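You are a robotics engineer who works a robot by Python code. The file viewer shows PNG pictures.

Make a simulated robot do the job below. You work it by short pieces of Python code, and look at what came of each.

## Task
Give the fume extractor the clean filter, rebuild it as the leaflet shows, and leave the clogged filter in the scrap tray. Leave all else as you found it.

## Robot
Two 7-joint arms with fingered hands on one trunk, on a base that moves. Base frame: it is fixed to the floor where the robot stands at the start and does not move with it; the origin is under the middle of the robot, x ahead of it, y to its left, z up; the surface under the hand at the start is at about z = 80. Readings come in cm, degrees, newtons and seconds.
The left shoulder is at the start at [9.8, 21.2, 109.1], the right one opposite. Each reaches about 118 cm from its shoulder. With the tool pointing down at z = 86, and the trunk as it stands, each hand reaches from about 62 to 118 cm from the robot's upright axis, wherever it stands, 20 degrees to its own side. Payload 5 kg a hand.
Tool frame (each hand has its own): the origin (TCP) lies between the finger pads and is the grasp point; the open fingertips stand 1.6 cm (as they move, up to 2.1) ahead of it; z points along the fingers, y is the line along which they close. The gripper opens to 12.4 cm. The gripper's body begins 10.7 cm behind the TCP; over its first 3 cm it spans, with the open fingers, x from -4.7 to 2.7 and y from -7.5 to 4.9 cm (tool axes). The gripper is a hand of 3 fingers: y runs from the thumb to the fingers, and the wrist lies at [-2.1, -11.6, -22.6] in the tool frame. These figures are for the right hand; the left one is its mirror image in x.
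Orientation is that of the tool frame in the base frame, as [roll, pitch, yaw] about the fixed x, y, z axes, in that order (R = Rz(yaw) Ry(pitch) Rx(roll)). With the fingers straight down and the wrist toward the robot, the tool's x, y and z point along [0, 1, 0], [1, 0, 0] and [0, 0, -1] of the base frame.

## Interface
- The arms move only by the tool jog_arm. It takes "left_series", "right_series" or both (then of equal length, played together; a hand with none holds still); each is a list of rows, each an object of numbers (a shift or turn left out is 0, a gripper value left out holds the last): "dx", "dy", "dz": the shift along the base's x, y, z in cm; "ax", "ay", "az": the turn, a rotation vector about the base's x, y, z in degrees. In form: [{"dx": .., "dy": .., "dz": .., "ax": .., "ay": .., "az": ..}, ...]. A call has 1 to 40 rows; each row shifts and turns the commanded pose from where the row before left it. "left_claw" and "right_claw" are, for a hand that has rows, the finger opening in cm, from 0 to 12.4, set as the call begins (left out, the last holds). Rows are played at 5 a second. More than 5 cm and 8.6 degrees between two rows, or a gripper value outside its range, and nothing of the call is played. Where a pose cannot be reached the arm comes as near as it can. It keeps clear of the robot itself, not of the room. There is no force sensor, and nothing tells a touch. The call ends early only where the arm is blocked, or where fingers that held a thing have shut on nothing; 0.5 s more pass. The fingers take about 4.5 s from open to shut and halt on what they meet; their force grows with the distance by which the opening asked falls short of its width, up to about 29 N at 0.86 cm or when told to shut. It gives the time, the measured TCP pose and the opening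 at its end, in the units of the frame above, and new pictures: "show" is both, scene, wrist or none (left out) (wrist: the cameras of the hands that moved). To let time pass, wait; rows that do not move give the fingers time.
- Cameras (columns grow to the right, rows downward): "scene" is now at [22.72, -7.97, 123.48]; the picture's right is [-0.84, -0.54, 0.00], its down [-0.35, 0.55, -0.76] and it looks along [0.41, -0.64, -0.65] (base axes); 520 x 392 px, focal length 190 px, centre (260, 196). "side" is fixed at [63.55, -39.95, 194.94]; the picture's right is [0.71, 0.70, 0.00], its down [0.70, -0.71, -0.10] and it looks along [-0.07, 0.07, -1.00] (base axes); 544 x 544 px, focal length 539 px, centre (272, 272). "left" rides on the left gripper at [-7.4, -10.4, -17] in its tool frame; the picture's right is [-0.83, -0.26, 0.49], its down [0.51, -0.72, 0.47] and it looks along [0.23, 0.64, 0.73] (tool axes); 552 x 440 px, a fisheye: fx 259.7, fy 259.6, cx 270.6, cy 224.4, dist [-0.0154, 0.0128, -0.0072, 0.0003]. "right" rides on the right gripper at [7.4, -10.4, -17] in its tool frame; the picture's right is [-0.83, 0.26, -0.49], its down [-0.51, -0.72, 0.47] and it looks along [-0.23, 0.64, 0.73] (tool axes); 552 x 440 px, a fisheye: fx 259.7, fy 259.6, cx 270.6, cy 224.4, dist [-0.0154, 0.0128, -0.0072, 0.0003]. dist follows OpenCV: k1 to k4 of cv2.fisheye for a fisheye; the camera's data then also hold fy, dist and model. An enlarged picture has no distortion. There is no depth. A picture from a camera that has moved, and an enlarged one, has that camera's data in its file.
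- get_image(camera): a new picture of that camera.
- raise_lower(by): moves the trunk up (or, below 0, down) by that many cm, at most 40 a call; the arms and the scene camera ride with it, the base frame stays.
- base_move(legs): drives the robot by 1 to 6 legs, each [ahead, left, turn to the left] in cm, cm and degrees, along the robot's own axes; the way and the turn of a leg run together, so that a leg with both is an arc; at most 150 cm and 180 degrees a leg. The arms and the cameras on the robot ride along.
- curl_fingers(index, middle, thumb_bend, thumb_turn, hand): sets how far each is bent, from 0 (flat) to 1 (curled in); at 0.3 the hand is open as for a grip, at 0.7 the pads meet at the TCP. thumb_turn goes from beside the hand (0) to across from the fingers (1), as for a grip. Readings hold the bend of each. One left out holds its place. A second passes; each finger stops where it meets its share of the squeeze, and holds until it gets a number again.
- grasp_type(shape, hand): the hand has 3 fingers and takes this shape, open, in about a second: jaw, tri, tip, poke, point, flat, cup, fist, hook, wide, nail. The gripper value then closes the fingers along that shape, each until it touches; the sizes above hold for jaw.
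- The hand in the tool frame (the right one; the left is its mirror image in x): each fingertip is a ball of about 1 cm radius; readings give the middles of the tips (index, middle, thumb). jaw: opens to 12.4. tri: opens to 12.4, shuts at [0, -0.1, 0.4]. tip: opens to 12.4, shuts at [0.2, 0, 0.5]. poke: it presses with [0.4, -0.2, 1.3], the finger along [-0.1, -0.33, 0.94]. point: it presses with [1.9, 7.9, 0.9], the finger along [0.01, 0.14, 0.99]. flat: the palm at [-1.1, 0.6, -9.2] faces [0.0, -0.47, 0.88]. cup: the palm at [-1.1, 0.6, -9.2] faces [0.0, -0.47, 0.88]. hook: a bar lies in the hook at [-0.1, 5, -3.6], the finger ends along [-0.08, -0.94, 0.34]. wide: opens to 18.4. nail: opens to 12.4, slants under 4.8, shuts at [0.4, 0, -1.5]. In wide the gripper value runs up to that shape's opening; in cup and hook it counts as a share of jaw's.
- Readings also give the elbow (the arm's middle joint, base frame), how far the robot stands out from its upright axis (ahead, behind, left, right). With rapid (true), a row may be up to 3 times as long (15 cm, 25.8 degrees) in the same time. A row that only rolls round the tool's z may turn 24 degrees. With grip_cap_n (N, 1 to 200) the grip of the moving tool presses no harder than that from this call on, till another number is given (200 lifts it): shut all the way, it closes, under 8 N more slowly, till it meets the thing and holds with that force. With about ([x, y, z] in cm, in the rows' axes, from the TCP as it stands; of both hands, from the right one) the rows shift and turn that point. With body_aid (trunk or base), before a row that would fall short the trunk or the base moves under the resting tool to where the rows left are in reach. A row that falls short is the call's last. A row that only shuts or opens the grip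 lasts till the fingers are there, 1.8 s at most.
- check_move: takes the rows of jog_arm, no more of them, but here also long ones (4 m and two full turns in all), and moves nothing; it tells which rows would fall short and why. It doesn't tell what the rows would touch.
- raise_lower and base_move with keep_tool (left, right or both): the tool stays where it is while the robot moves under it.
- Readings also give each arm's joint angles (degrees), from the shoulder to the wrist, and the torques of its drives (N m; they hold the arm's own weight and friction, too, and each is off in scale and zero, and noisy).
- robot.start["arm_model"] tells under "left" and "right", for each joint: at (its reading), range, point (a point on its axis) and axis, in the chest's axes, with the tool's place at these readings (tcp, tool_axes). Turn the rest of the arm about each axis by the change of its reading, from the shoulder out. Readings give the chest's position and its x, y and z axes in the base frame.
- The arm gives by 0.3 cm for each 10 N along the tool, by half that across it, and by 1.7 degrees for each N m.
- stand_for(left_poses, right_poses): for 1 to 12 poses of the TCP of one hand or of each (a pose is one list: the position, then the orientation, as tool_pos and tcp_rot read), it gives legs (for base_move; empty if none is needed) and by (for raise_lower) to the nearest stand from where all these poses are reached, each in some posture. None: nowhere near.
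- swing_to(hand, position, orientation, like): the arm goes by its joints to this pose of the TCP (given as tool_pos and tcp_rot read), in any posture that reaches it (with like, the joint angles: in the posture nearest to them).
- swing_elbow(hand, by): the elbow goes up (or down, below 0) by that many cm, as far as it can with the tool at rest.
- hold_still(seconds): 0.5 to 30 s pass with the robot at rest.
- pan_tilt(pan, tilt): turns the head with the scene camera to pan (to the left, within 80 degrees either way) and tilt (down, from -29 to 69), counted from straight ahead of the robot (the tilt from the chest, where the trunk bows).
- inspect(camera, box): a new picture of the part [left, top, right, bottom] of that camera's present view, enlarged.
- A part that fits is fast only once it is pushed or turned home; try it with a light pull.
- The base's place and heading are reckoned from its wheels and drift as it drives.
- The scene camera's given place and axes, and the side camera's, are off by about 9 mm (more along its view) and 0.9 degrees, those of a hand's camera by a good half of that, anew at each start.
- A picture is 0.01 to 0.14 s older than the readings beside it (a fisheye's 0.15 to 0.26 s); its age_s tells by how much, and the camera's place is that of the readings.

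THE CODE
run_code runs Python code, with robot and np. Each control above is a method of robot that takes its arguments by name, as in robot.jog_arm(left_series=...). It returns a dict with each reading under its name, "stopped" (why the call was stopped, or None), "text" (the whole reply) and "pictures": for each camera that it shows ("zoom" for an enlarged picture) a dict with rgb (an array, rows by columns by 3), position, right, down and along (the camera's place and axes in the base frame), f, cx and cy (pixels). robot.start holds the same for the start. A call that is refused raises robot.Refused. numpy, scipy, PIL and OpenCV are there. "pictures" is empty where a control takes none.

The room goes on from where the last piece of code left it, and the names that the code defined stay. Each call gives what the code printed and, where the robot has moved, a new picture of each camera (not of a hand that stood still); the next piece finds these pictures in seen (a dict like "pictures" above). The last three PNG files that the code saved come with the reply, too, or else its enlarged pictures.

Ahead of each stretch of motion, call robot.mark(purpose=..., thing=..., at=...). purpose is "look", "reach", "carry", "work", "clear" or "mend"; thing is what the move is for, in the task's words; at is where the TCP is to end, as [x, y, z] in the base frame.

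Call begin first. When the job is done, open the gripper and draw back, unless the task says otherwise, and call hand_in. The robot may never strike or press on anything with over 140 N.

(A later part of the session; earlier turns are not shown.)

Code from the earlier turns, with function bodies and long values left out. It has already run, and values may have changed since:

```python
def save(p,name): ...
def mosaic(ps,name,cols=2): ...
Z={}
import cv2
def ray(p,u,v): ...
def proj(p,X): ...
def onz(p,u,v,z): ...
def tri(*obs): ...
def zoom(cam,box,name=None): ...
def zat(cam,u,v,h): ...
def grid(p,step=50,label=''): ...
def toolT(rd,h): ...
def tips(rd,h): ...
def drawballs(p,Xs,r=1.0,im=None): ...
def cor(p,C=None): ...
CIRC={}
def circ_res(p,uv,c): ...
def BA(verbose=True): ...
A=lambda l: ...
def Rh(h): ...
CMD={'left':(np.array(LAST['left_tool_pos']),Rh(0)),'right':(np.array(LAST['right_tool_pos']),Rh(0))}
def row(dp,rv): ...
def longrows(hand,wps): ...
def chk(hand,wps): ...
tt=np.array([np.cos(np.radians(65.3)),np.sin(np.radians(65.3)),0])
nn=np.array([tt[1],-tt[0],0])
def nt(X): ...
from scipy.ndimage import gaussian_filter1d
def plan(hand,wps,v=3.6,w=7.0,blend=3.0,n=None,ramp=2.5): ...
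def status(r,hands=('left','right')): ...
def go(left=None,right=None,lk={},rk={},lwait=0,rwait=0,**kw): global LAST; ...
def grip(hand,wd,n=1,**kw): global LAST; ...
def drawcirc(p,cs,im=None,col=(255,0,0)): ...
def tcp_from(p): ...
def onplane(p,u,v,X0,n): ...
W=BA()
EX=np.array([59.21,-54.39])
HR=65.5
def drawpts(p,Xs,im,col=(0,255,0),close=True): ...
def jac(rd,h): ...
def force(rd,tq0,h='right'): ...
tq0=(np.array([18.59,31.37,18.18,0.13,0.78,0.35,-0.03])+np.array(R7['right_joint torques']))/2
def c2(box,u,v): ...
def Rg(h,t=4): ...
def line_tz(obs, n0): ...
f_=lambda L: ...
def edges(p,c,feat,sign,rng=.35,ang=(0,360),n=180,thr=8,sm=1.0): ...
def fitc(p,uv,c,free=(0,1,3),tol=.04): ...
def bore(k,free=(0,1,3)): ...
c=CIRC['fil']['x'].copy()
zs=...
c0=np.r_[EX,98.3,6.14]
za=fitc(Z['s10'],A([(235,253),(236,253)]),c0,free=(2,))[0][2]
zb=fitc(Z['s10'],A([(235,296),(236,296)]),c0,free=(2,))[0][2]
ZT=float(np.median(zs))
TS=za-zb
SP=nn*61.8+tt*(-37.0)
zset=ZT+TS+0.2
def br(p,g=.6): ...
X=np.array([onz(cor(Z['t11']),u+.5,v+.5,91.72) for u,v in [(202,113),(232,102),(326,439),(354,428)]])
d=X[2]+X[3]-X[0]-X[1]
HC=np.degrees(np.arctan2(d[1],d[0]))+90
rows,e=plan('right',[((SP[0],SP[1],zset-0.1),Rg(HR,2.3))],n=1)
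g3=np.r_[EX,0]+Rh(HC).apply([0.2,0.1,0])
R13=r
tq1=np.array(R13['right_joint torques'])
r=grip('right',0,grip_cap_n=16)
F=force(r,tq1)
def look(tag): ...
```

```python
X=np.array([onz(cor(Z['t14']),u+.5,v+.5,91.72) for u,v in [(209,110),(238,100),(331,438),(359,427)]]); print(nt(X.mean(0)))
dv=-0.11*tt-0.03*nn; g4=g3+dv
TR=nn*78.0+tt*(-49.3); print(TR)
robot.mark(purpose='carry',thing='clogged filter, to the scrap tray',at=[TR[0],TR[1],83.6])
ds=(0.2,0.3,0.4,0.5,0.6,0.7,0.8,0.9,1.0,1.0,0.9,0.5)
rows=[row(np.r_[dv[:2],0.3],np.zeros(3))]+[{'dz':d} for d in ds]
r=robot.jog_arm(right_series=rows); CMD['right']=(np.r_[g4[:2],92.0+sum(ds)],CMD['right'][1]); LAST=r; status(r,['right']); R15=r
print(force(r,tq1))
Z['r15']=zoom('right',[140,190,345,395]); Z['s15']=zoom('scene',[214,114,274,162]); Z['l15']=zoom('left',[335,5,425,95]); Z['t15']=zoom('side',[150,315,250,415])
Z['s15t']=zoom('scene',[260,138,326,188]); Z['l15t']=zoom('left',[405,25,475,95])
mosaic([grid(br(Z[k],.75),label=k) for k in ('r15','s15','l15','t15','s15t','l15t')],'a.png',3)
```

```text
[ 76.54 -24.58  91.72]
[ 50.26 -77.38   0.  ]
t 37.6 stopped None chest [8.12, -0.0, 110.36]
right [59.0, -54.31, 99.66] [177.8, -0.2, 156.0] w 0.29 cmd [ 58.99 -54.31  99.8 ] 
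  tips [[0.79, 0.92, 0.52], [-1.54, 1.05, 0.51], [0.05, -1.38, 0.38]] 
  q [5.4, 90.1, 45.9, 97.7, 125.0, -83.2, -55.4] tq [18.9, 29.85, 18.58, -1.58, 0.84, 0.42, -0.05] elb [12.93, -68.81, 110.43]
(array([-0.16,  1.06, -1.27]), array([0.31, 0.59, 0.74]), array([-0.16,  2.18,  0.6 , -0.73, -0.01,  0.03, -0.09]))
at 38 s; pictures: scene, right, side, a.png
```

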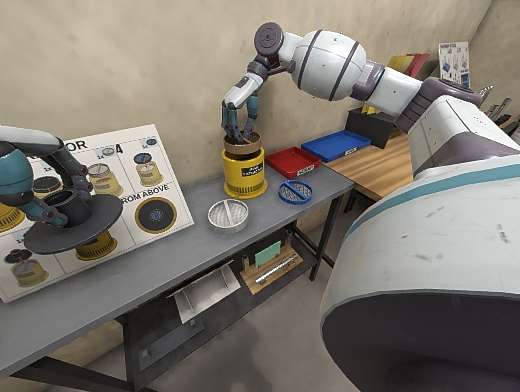

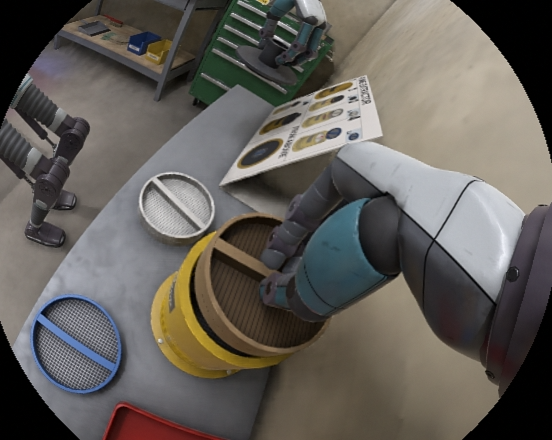

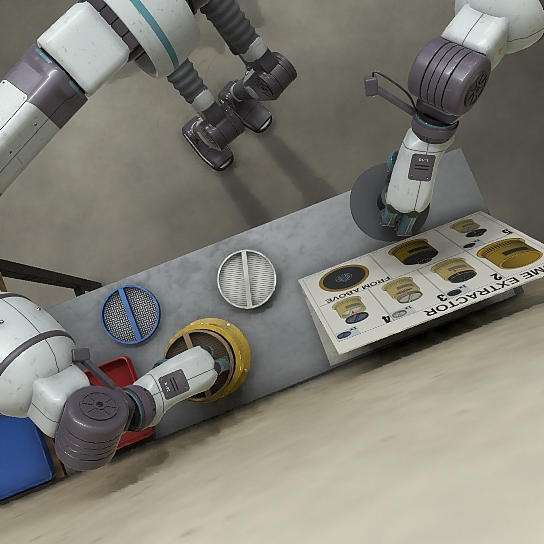

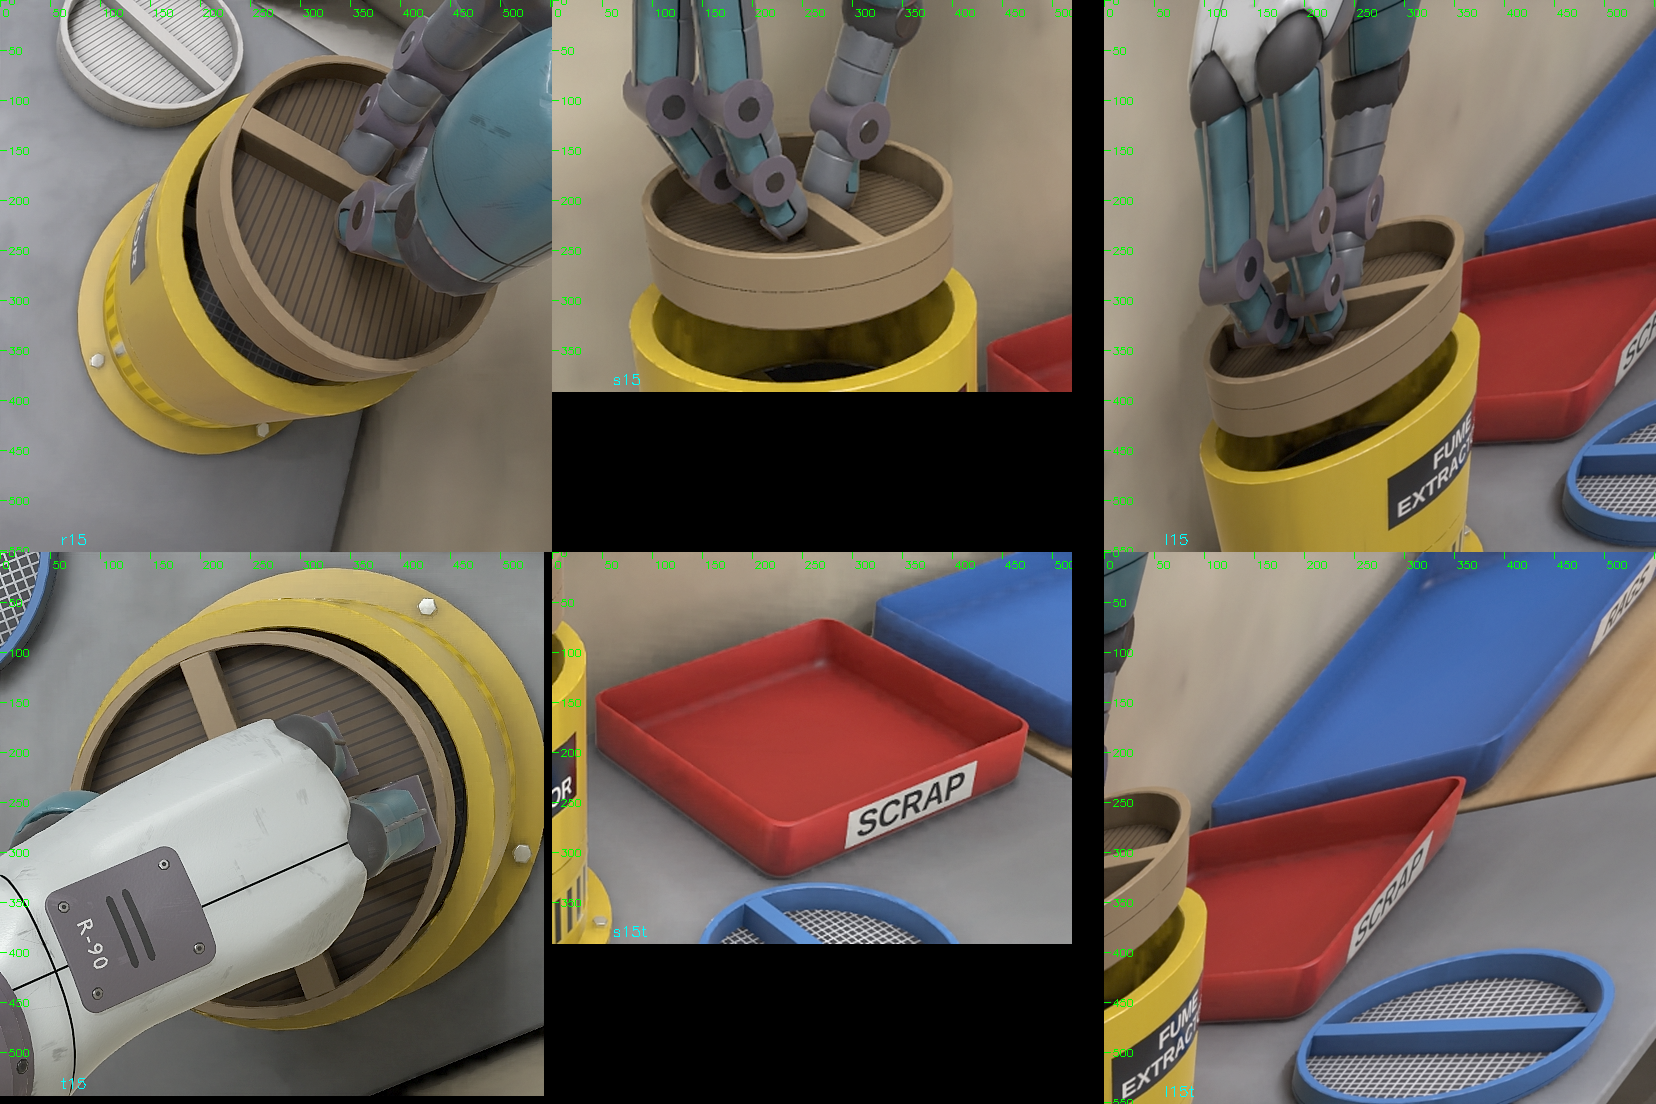

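```python
c0=np.r_[EX,99.6,6.14]
za=fitc(Z['s15'],A([(235,257),(236,257)]),c0,free=(2,))[0][2]; zb=fitc(Z['s15'],A([(235,329),(236,329)]),c0,free=(2,))[0][2]; print('filter',za,zb)
for uv in [(200,668-544),(440,750-544),(330,975-544),(100,880-544)]: print(nt(onz(cor(Z['t_tray']),*uv,83.6)))
print(tri((cor(Z['s15t']),473,171),(cor(Z['l15t']),358,227),(cor(Z['t_tray']),57,188)))
TR=nn*77.9+tt*(-49.2); HT=56
zt=ZT+0.25+(za-zb)+0.2-0.1; print(TR,zt)
assert 83.2<zt<83.9
robot.mark(purpose='carry',thing='clogged filter, to the scrap tray',at=[TR[0],TR[1],zt])
r=go(right=[((TR[0],TR[1],99.8),Rg(HT,2.3)),((TR[0],TR[1],zt),Rg(HT,2.3))],rk=dict(v=3.0,blend=8,ramp=4))
R16=r
Z['r16']=zoom('right',[140,170,365,395]); Z['s16']=zoom('scene',[260,135,326,185]); Z['l16']=zoom('left',[405,25,475,95]); Z['t16']=zoom('side',[155,315,250,410]); Z['t16f']=zoom('side',[200,230,295,325]); Z['l16b']=zoom('left',[345,25,425,105])
mosaic([grid(br(Z[k],.7),label=k) for k in ('r16','s16','l16','t16','t16f','l16b')],'a.png',3)
```

```text
filter 99.64173358274248 96.75648093940642
[ 69.83 -49.87  83.6 ]
[ 78.24 -39.51  83.6 ]
[ 87.04 -48.63  83.6 ]
[ 78.29 -58.23  83.6 ]
(array([ 39.83, -81.88,  83.81]), [0.15, 0.15, 0.1])
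[ 50.21 -77.25   0.  ] 83.55317507887831
rows 16
t 41.1 stopped None chest [8.13, 0.17, 110.33]
right [50.14, -77.26, 83.73] [177.9, -0.1, 146.1] w 0.23 cmd [ 50.21 -77.25  83.55] 
  tips [[0.79, 0.92, 0.52], [-1.54, 1.05, 0.51], [0.12, -1.46, 0.44]] 
  q [1.5, 75.2, 47.5, 77.4, 113.6, -90.5, -76.3] tq [9.4, 33.14, 14.9, 3.39, 0.62, -0.05, -0.05] elb [6.16, -68.19, 99.88]
at 41 s; pictures: scene, right, side, a.png
```

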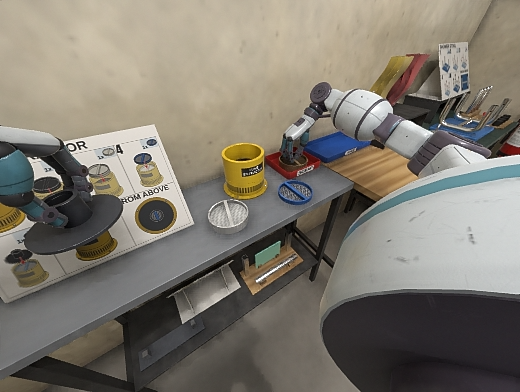

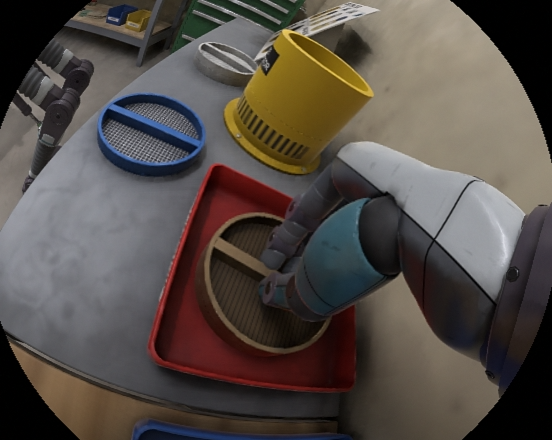

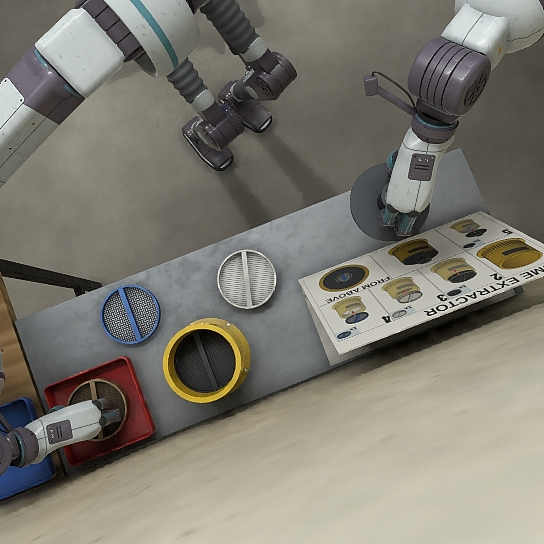

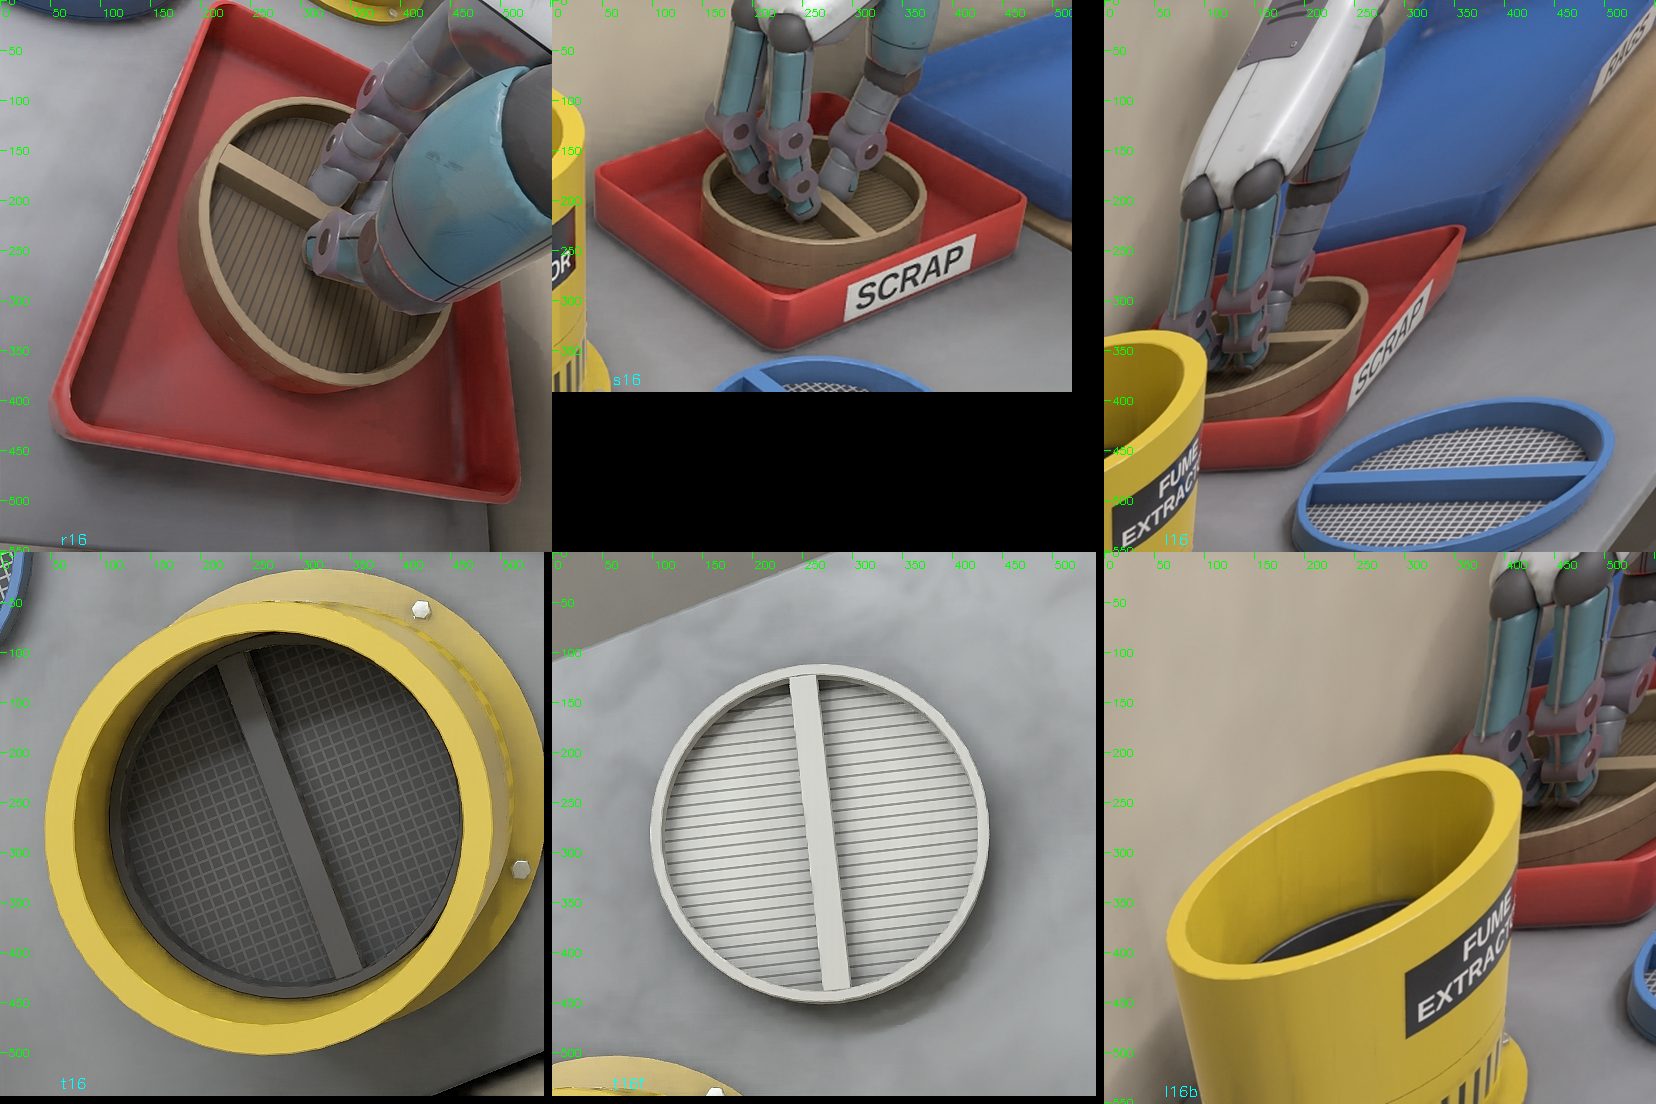

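```python
FC=(W['b1']+W['b2']+W['b3']+W['b4'])/4; HF=51.1
g5=np.r_[FC[:2],0]+Rh(HF).apply([0.2,0.1,0]); print(FC,g5)
WP=[((TR[0],TR[1],98),Rg(HT,2.3)),((g5[0],g5[1],98),Rg(HF,2.3)),((g5[0],g5[1],86),Rg(HF,2.3))]
c=chk('right',WP+[((g5[0],g5[1],83),Rg(HF,2.3))]); assert 'every row' in c['text']
robot.mark(purpose='clear',thing='clogged filter',at=[TR[0],TR[1],zt])
r=grip('right',2.4)
robot.mark(purpose='reach',thing='clean filter',at=[g5[0],g5[1],83.2])
r=go(right=WP,rk=dict(v=4.2,blend=9)); R17=r
Z['r17']=zoom('right',[140,190,345,395]); Z['s17']=zoom('scene',[198,182,262,238]); Z['l17']=zoom('left',[380,115,470,205]); Z['t17']=zoom('side',[30,340,170,480])
mosaic([grid(drawcirc(Z[k],[CIRC['fil']['x']]),label=k) for k in ('r17','s17','l17','t17')],'a.png',2)
```

```text
[ 53.1  -37.37  83.14] [ 53.   -37.16   0.  ]
every row is in reach
right fingertips at the last pose, as now bent (base frame): [[52.9, -35.8, 82.4], [54.8, -37.3, 82.4], [52.0, -38.2, 82.4]]
t 42.8 stopped None chest [8.16, 0.17, 110.32]
right [50.17, -77.23, 83.71] [178.0, 0.0, 146.1] w 2.97 cmd [ 50.21 -77.25  83.55] 
  tips [[0.91, 2.13, 0.43], [-1.5, 2.1, 0.39], [0.04, -2.68, 0.28]] 
  q [1.5, 75.2, 47.5, 77.6, 113.5, -90.5, -76.2] tq [8.95, 32.43, 15.23, 2.73, 0.44, -0.16, -0.09] elb [6.16, -68.19, 99.88]
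rows 17
t 46.7 stopped None chest [8.23, 0.06, 110.04]
right [52.94, -37.12, 85.94] [177.9, 0.0, 140.9] w 2.47 cmd [ 53.   -37.16  86.  ] 
  tips [[0.91, 2.13, 0.43], [-1.5, 2.1, 0.39], [-0.02, -2.2, 0.41]] 
  q [-5.2, 79.9, 44.8, 129.8, 99.3, -60.3, -21.0] tq [12.82, 22.08, 16.46, 1.68, 0.28, 1.05, -0.16] elb [7.99, -68.97, 103.17]
at 47 s; pictures: scene, right, side, a.png
```

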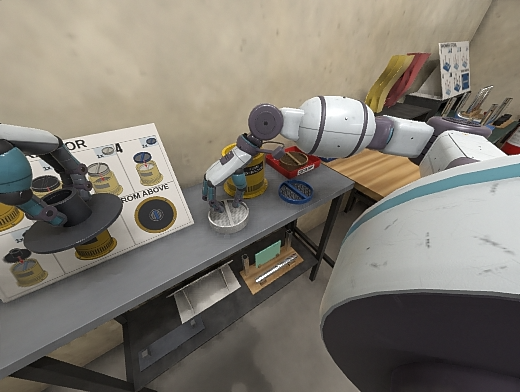

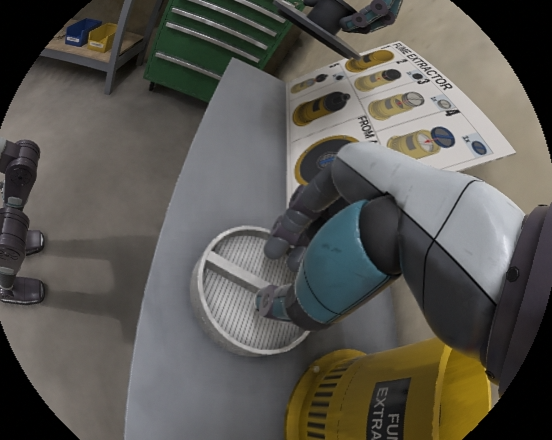

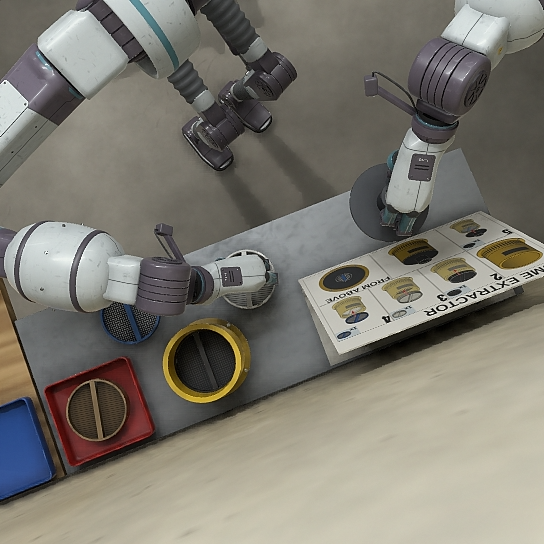

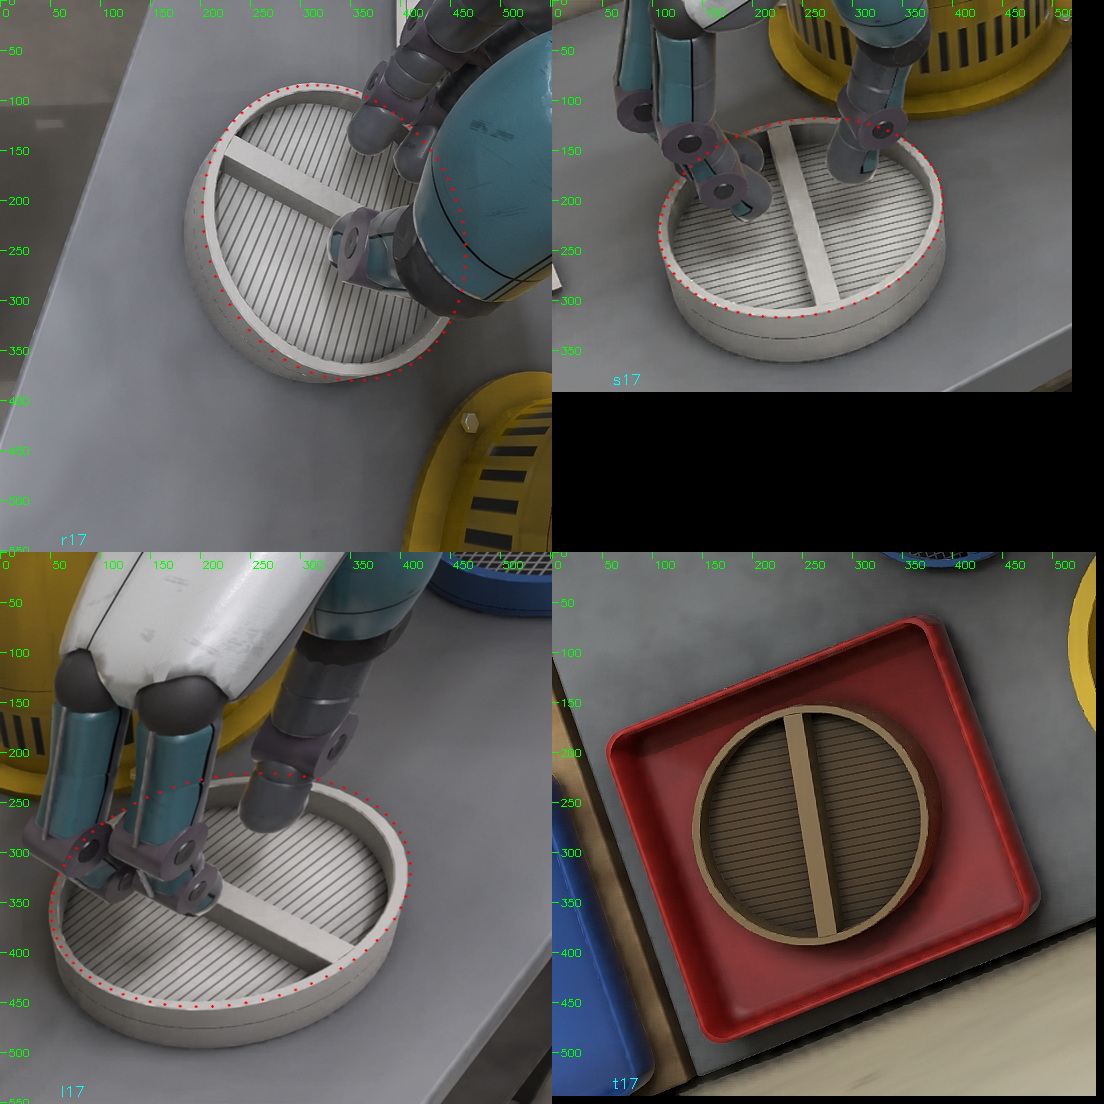

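```python
tq2=np.array(R17['right_joint torques'])
r=go(right=[((g5[0],g5[1],83.05),Rg(HF,2.3))],rk=dict(v=1.5)); F=force(r,tq2); print(F)
if 4<F[0][2]<16:
    r=grip('right',0,grip_cap_n=16); F=force(r,tq2); print(F)
R18=r
Z['r18']=zoom('right',[140,190,345,395]); Z['s18']=zoom('scene',[198,182,262,238]); Z['l18']=zoom('left',[380,115,470,205])
mosaic([grid(Z[k],label=k) for k in ('r18','s18','l18','r15')],'a.png',2)
```

```text
rows 4
t 48.0 stopped None chest [8.24, 0.06, 110.1]
right [52.85, -37.01, 83.3] [178.3, 0.0, 140.9] w 2.49 cmd [ 53.   -37.16  83.05] 
  tips [[0.91, 2.13, 0.43], [-1.5, 2.1, 0.39], [-0.02, -2.2, 0.41]] 
  q [-6.3, 79.9, 42.1, 129.5, 97.3, -57.7, -21.9] tq [8.41, 19.73, 12.72, 1.04, -0.26, 0.37, -0.23] elb [7.73, -68.85, 102.62]
(array([-1.13, -1.06,  9.66]), array([0.47, 0.58, 0.99]), array([-4.41, -2.35, -3.74, -0.64, -0.54, -0.68, -0.07]))
t 49.8 stopped None chest [8.23, 0.04, 110.09]
right [52.73, -37.09, 83.21] [178.2, 0.1, 141.0] w 0.7 cmd [ 53.   -37.16  83.05] 
  tips [[0.79, 1.47, 0.51], [-1.49, 1.49, 0.41], [0.0, -1.08, 0.45]] 
  q [-6.3, 79.8, 42.1, 129.6, 97.3, -57.7, -21.9] tq [8.28, 20.32, 12.28, 2.01, -0.22, 0.87, -0.17] elb [7.74, -68.64, 102.28]
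(array([-3.1 , -3.7 , 11.26]), array([0.47, 0.58, 0.99]), array([-4.54, -1.76, -4.18,  0.33, -0.5 , -0.18, -0.01]))
at 50 s; pictures: scene, right, side, a.png
```

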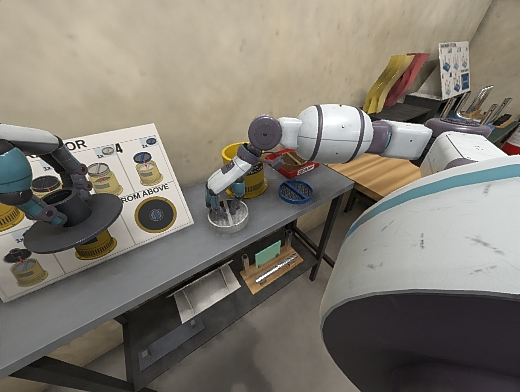

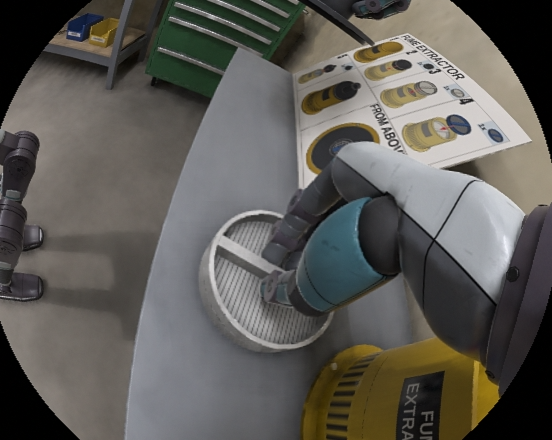

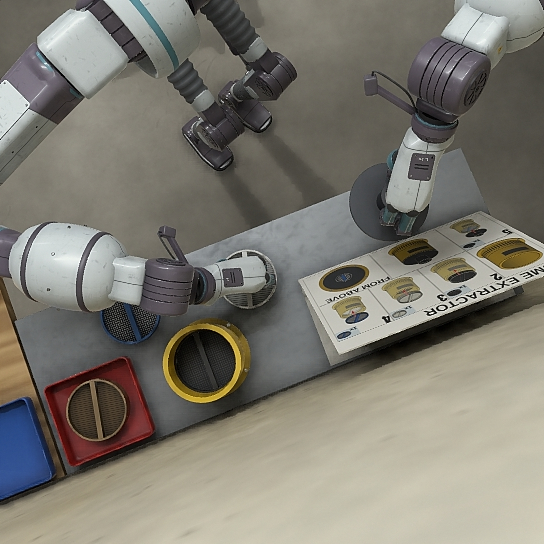

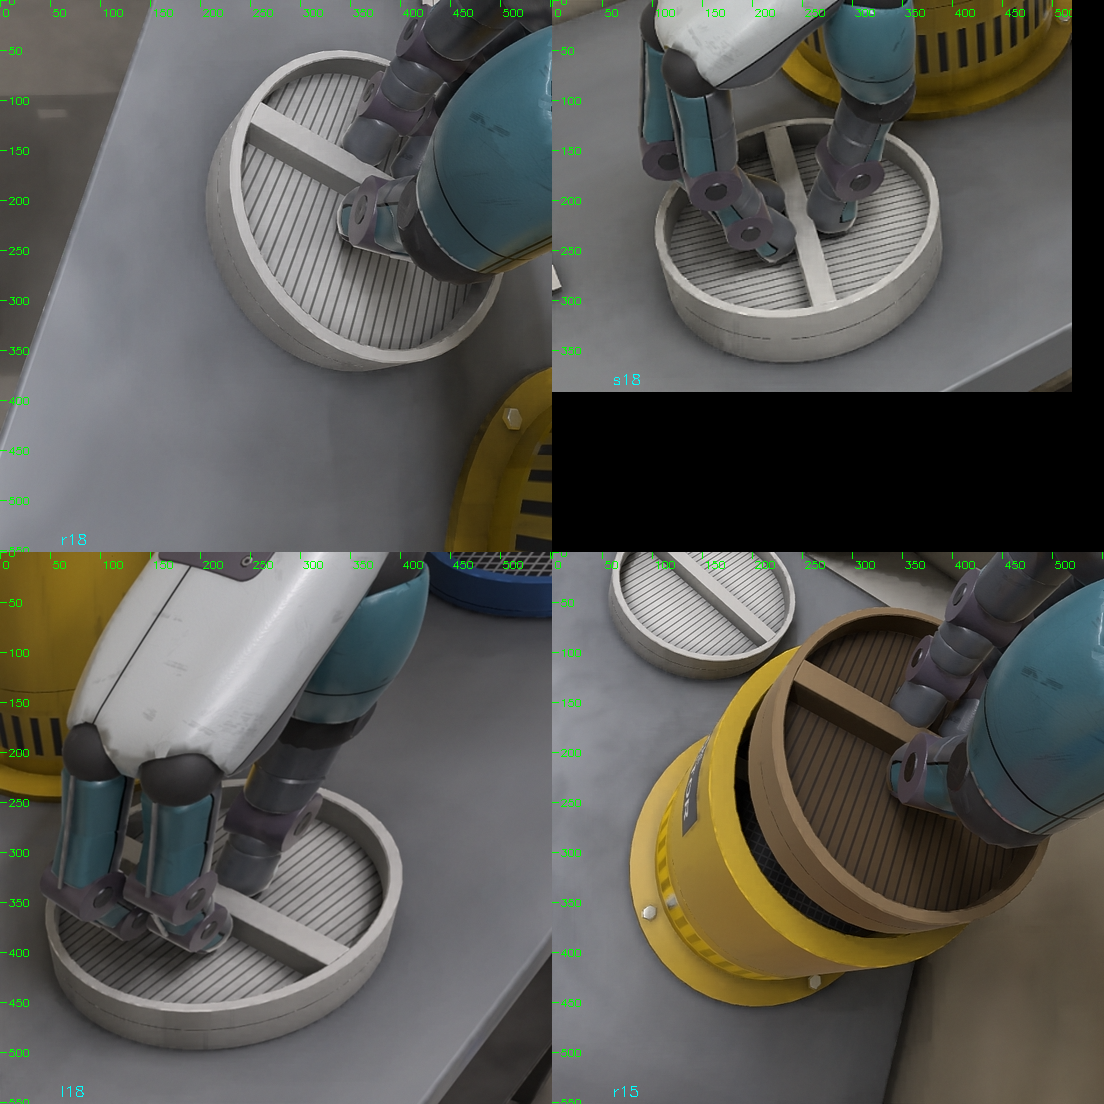

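```python
g6=g4-0.25*tt
robot.mark(purpose='carry',thing='clean filter, into the fume extractor',at=[g6[0],g6[1],91.9])
pre=[0.1,0.1,0.2,0.4]
CMD['right']=(CMD['right'][0]+[0,0,sum(pre)],CMD['right'][1])
rows,e=plan('right',[((g5[0],g5[1],100.6),Rg(HF,2.3)),((g6[0],g6[1],99.8),Rg(HC,2.3))],v=3.0,blend=7,ramp=4)
r=robot.jog_arm(right_series=[{'dz':d} for d in pre]+rows); CMD['right']=e; LAST=r; status(r,['right']); R19=r
Z['r19']=zoom('right',[140,190,345,395]); Z['s19']=zoom('scene',[214,114,274,162]); Z['l19']=zoom('left',[335,5,425,95]); Z['t19']=zoom('side',[150,315,250,415])
mosaic([grid(Z[k],label=k) for k in ('r19','s19','l19','t19')],'a.png',2)
```

```text
t 53.9 stopped None chest [8.16, -0.03, 110.24]
right [58.93, -54.56, 99.62] [177.7, -0.3, 156.0] w 0.65 cmd [ 58.89 -54.53  99.8 ] 
  tips [[0.73, 1.43, 0.49], [-1.49, 1.49, 0.41], [-0.14, -0.96, 0.28]] 
  q [2.4, 89.8, 48.8, 97.5, 124.9, -83.4, -55.6] tq [18.91, 27.98, 18.68, -1.32, 1.12, 0.61, 0.05] elb [13.52, -68.94, 110.21]
at 54 s; pictures: scene, right, side, a.png
```

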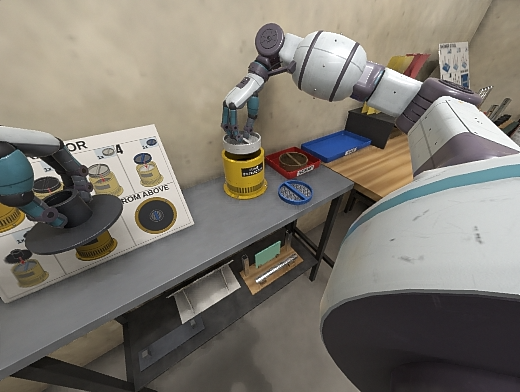

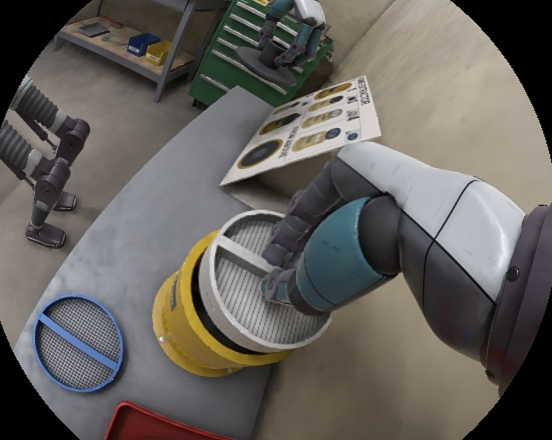

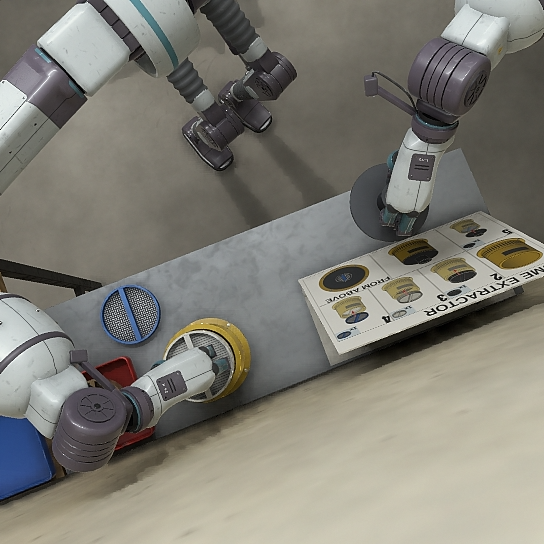

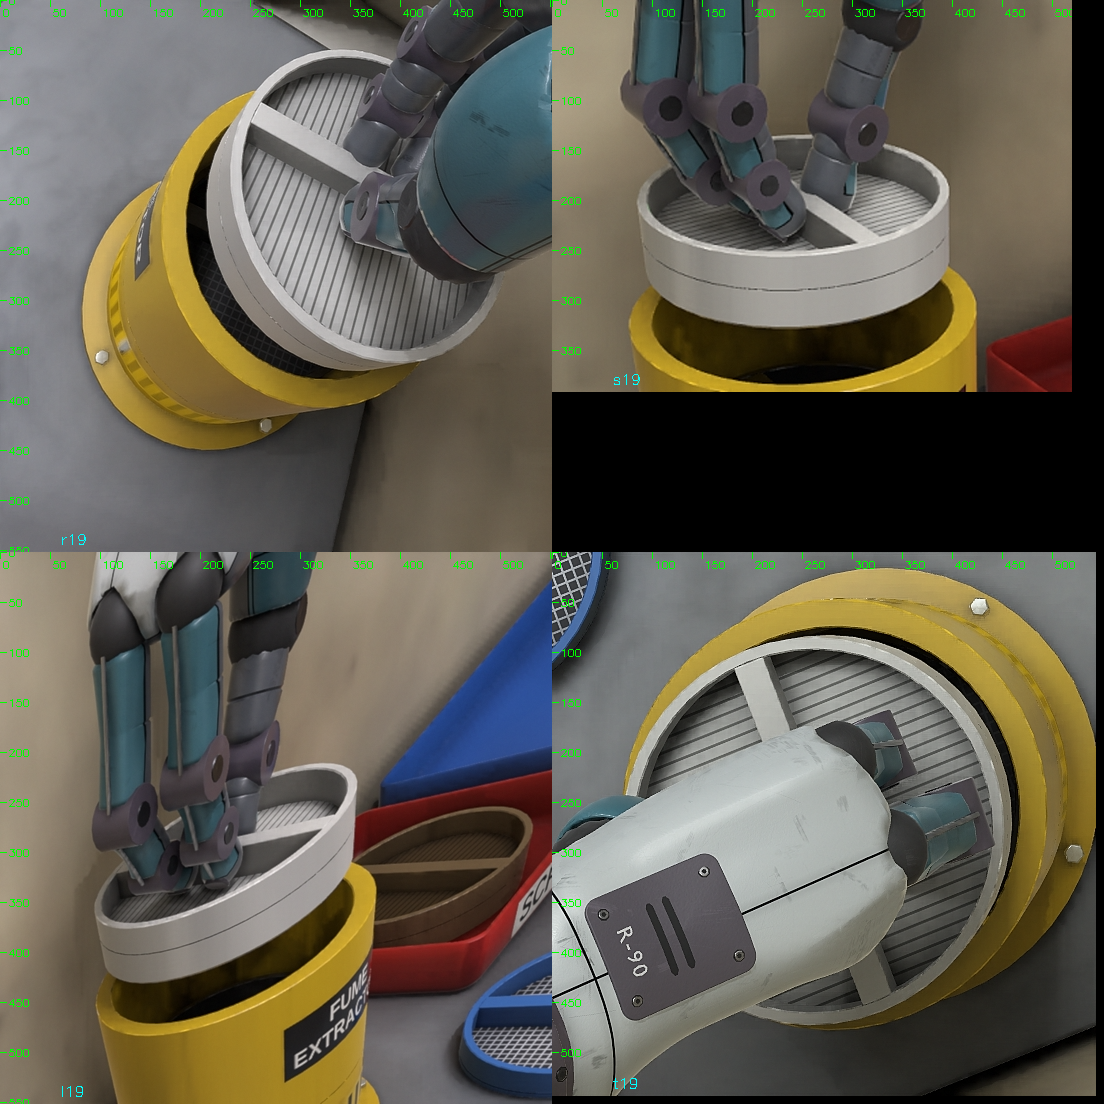

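```python
for k,L,z in (('t15',[(180,110),(209,99),(308,445),(336,434)],99.55),('t19',[(183,115),(211,105),(312,450),(340,439)],99.5)):
    X=np.array([onz(cor(Z[k]),u+.5,v+.5,z) for u,v in L]); d=X[2]+X[3]-X[0]-X[1]; print(k,nt(X.mean(0))-nt(bore(k)[0][:3]),np.degrees(np.arctan2(d[1],d[0])))
def az(k,u,v):
    o,d=ray(cor(Z[k]),u,v); return np.arctan2(d[1],d[0])
def sil(k,v,u0,feat,sign,w=7):
    im=Z[k]['rgb'].astype(float); F={'y':(im[...,0]+im[...,1])/2-im[...,2],'B':im[...,2],'g':im.mean(2),'G':im[...,1]}[feat]
    s=gaussian_filter1d(F[v-1:v+2].mean(0),1); g=np.gradient(s)*sign; i=u0-w+g[u0-w:u0+w].argmax()
    a,b,c=g[i-1:i+2]; return i+.5+.5*(a-c)/(a-2*b+c),v+.5
def lateral(k,part,house):
    a=[az(k,*sil(k,*x)) for x in part]; b=[az(k,*sil(k,*x)) for x in house]
    D=np.linalg.norm(EX-cor(Z[k])['position'][:2]); m=np.mean(b)
    print(k,'radii',D*np.sin(abs(a[0]-a[1])/2),D*np.sin(abs(b[0]-b[1])/2),'offset',D*(np.mean(a)-m),'along n,t',nt(np.array([-np.sin(m),np.cos(m),0])))
lateral('s19',[(245,90,'B',1),(225,396,'B',-1)],[(345,79,'y',1),(325,424,'y',-1)])
lateral('l19',[(385,98,'B',1),(270,355,'g',-1)],[(475,102,'y',1),(365,373,'G',-1)])
ims=[]
for k in ('t19','r19'):
    b=bore(k,free=(0,1,3))[0]
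    c=np.r_[EX+0.2*nn[:2],99.5,5.77]; uv=edges(Z[k],c,'g',1,rng=.3,thr=4); c,u=fitc(Z[k],uv,c); print(k,nt(c[:3])-nt(b[:3]),c[3],b[3],len(u))
    ims.append(grid(drawcirc(Z[k],[c,b])))
mosaic(ims,'a.png')
```

```text
t15 [-0.1  -0.06  5.05] -23.65138710441247
t19 [ 0.1  -0.04  5.  ] -23.4007564769741
s19 radii 6.135844469770624 7.141862938581864 offset 0.06864429389495698 along n,t [0.45 0.9  0.  ]
l19 radii 6.166602696750361 7.21907501055534 offset 0.0607686410931351 along n,t [0.82 0.57 0.  ]
t19 [ 0.11 -0.07  5.  ] 5.761229725203982 6.27504104626073 124
r19 [ 0.06 -0.03  5.  ] 5.745236838284754 6.200143942975997 94
at 54 s; pictures: a.png
```

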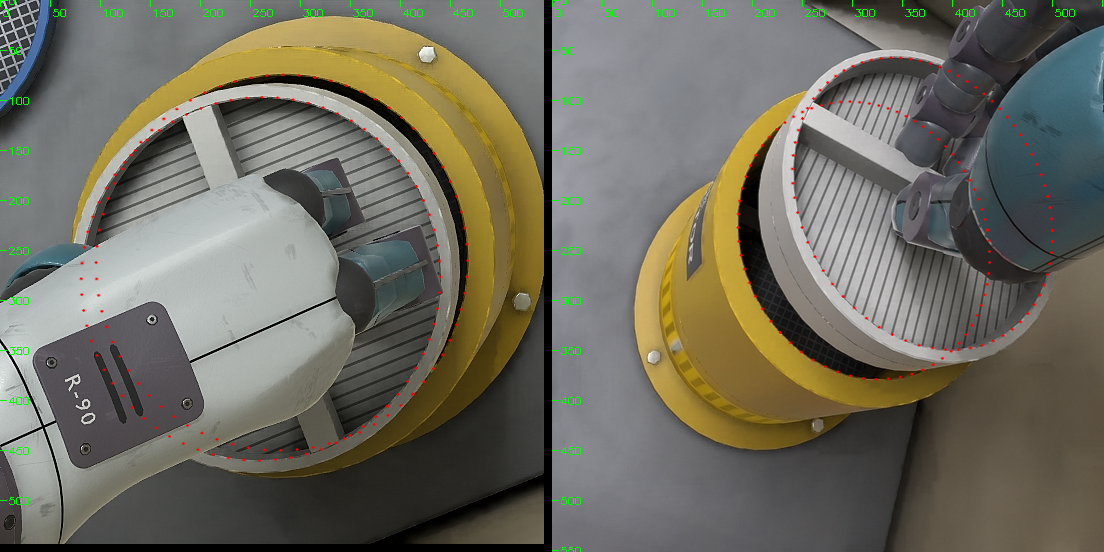

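```python
g7=g6-0.11*nn
r=go(right=[((g7[0],g7[1],97.95),Rg(HC,2.3))],rk=dict(v=1.2)); R20=r
Z['r20']=zoom('right',[140,190,345,395]); Z['s20']=zoom('scene',[214,118,274,166]); Z['l20']=zoom('left',[335,5,425,95]); Z['t20']=zoom('side',[150,315,250,415])
def held(tag,z,feat='g',sign=1):
    out=[]
    for k in ('t'+tag,'r'+tag):
        b=bore(k)[0] if k[0]=='r' else bore('t16')[0]
        c=np.r_[b[:2],z,5.76]; uv=edges(Z[k],c,feat,sign,rng=.3,thr=4); c,u=fitc(Z[k],uv,c); print(k,nt(c[:3])-nt(b[:3]),c[3],b[3],len(u)); out.append(grid(drawcirc(Z[k],[c,b])))
    return out
ims=held('20',97.7)
mosaic(ims+[grid(Z[k]) for k in ('s20','l20')],'a.png')
```

```text
rows 4
t 55.0 stopped None chest [8.17, -0.02, 110.24]
right [58.75, -54.51, 97.77] [177.9, 0.1, 155.9] w 0.65 cmd [ 58.79 -54.49  97.95] 
  tips [[0.73, 1.43, 0.49], [-1.49, 1.49, 0.41], [-0.14, -0.96, 0.28]] 
  q [1.9, 88.9, 47.9, 98.5, 123.9, -82.1, -56.3] tq [19.03, 29.28, 18.62, -0.56, 0.93, 0.37, -0.1] elb [12.73, -69.14, 109.44]
t20 [ 0.02 -0.07  3.2 ] 5.76571533276177 6.246329704448486 126
r20 [0.06 0.01 3.2 ] 5.761547070941361 6.200154632192194 109
at 55 s; pictures: scene, right, side, a.png
```

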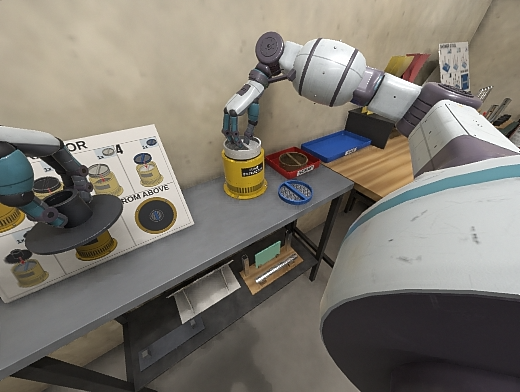

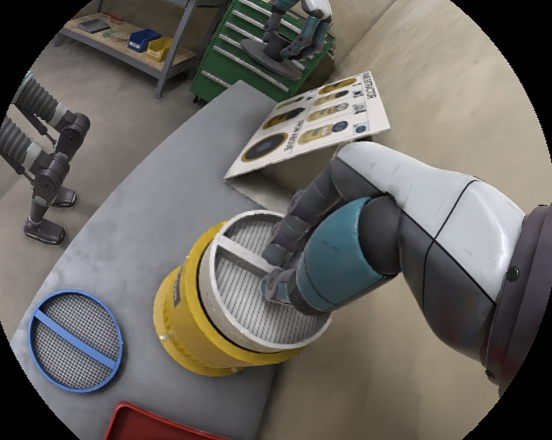

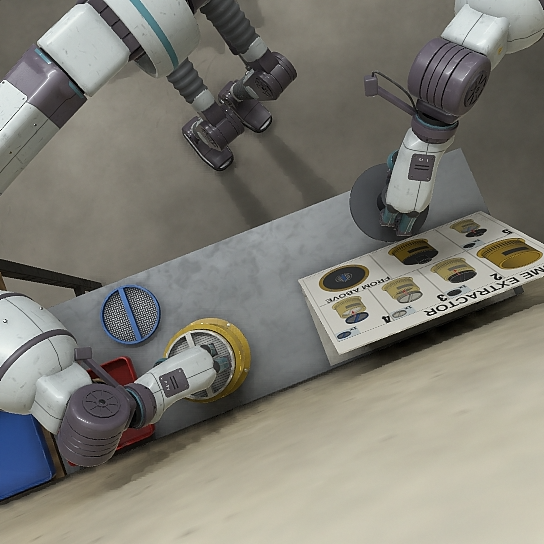

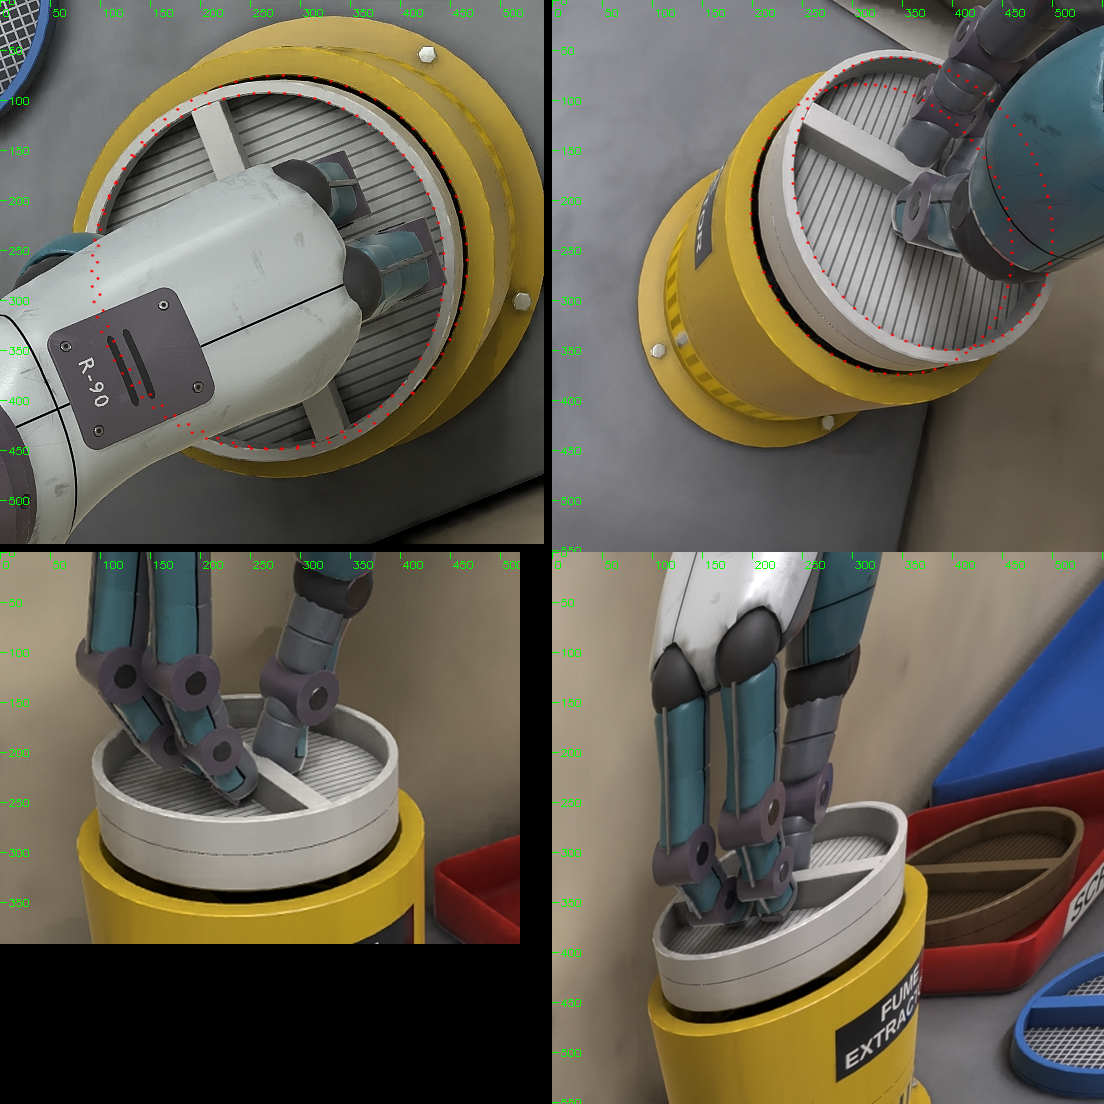

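```python
tq3=(np.array(R20['right_joint torques'])+tq1)/2
g8=g7-0.03*nn+0.03*tt
r=go(right=[((g8[0],g8[1],97.05),Rg(HC,2.3))],rk=dict(n=3)); F=force(r,tq3); print(F,nt(F[0]))
Z['r21']=zoom('right',[140,190,345,395])
def inhand(a,b,box=(245,140,330,300)):
    out=[]
    for box in ((255,165,325,235),(320,285,400,340),(275,75,350,120)):
        A_=cv2.cvtColor(Z[a]['rgb'],cv2.COLOR_RGB2GRAY)[box[1]:box[3],box[0]:box[2]]; B_=cv2.cvtColor(Z[b]['rgb'],cv2.COLOR_RGB2GRAY)[box[1]:box[3],box[0]:box[2]]
        out.append(float(cv2.matchTemplate(A_,B_,cv2.TM_CCOEFF_NORMED)[0,0]))
    return np.array(out)
ih=inhand('r20','r21'); print(ih)
if F[0][2]<3.5 and ih.min()>.7:
    g9=g8-0.06*nn-0.04*tt
    r=go(right=[((g9[0],g9[1],91.78),Rg(HC,2.3))],rk=dict(v=0.9)); F=force(r,tq3); print(F,nt(F[0]))
R22=r
look('22'); print(inhand('r20','r22'))
```

```text
rows 3
t 55.9 stopped None chest [8.16, -0.03, 110.24]
right [58.82, -54.57, 96.82] [177.9, 0.0, 155.9] w 0.65 cmd [ 58.78 -54.45  97.05] 
  tips [[0.73, 1.43, 0.49], [-1.49, 1.49, 0.41], [-0.14, -0.96, 0.28]] 
  q [1.6, 88.6, 47.3, 98.7, 123.6, -81.4, -56.8] tq [18.74, 27.71, 17.78, -0.51, 0.96, 0.54, -0.09] elb [12.7, -69.1, 108.84]
(array([-0.84, -0.74,  1.24]), array([0.31, 0.58, 0.75]), array([-0.31, -0.77, -0.52,  0.2 ,  0.07,  0.16, -0.06])) [-0.45 -1.02  1.24]
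[1. 1. 1.]
rows 8
t 57.9 stopped None chest [8.12, 0.01, 110.25]
right [58.89, -54.51, 92.06] [177.9, 0.0, 156.0] w 0.65 cmd [ 58.7  -54.46  91.78] 
  tips [[0.73, 1.43, 0.49], [-1.49, 1.49, 0.41], [-0.14, -0.96, 0.28]] 
  q [0.0, 87.0, 44.0, 99.8, 122.1, -77.6, -59.4] tq [15.53, 25.84, 16.02, 1.01, 0.49, 0.21, -0.27] elb [11.78, -69.21, 107.57]
(array([-0.7, -1.2,  6.8]), array([0.31, 0.58, 0.75]), array([-3.52, -2.64, -2.28,  1.72, -0.4 , -0.17, -0.24])) [-0.14 -1.38  6.8 ]
[0.65 0.77 0.82]
at 58 s; pictures: scene, right, side, a.png
```

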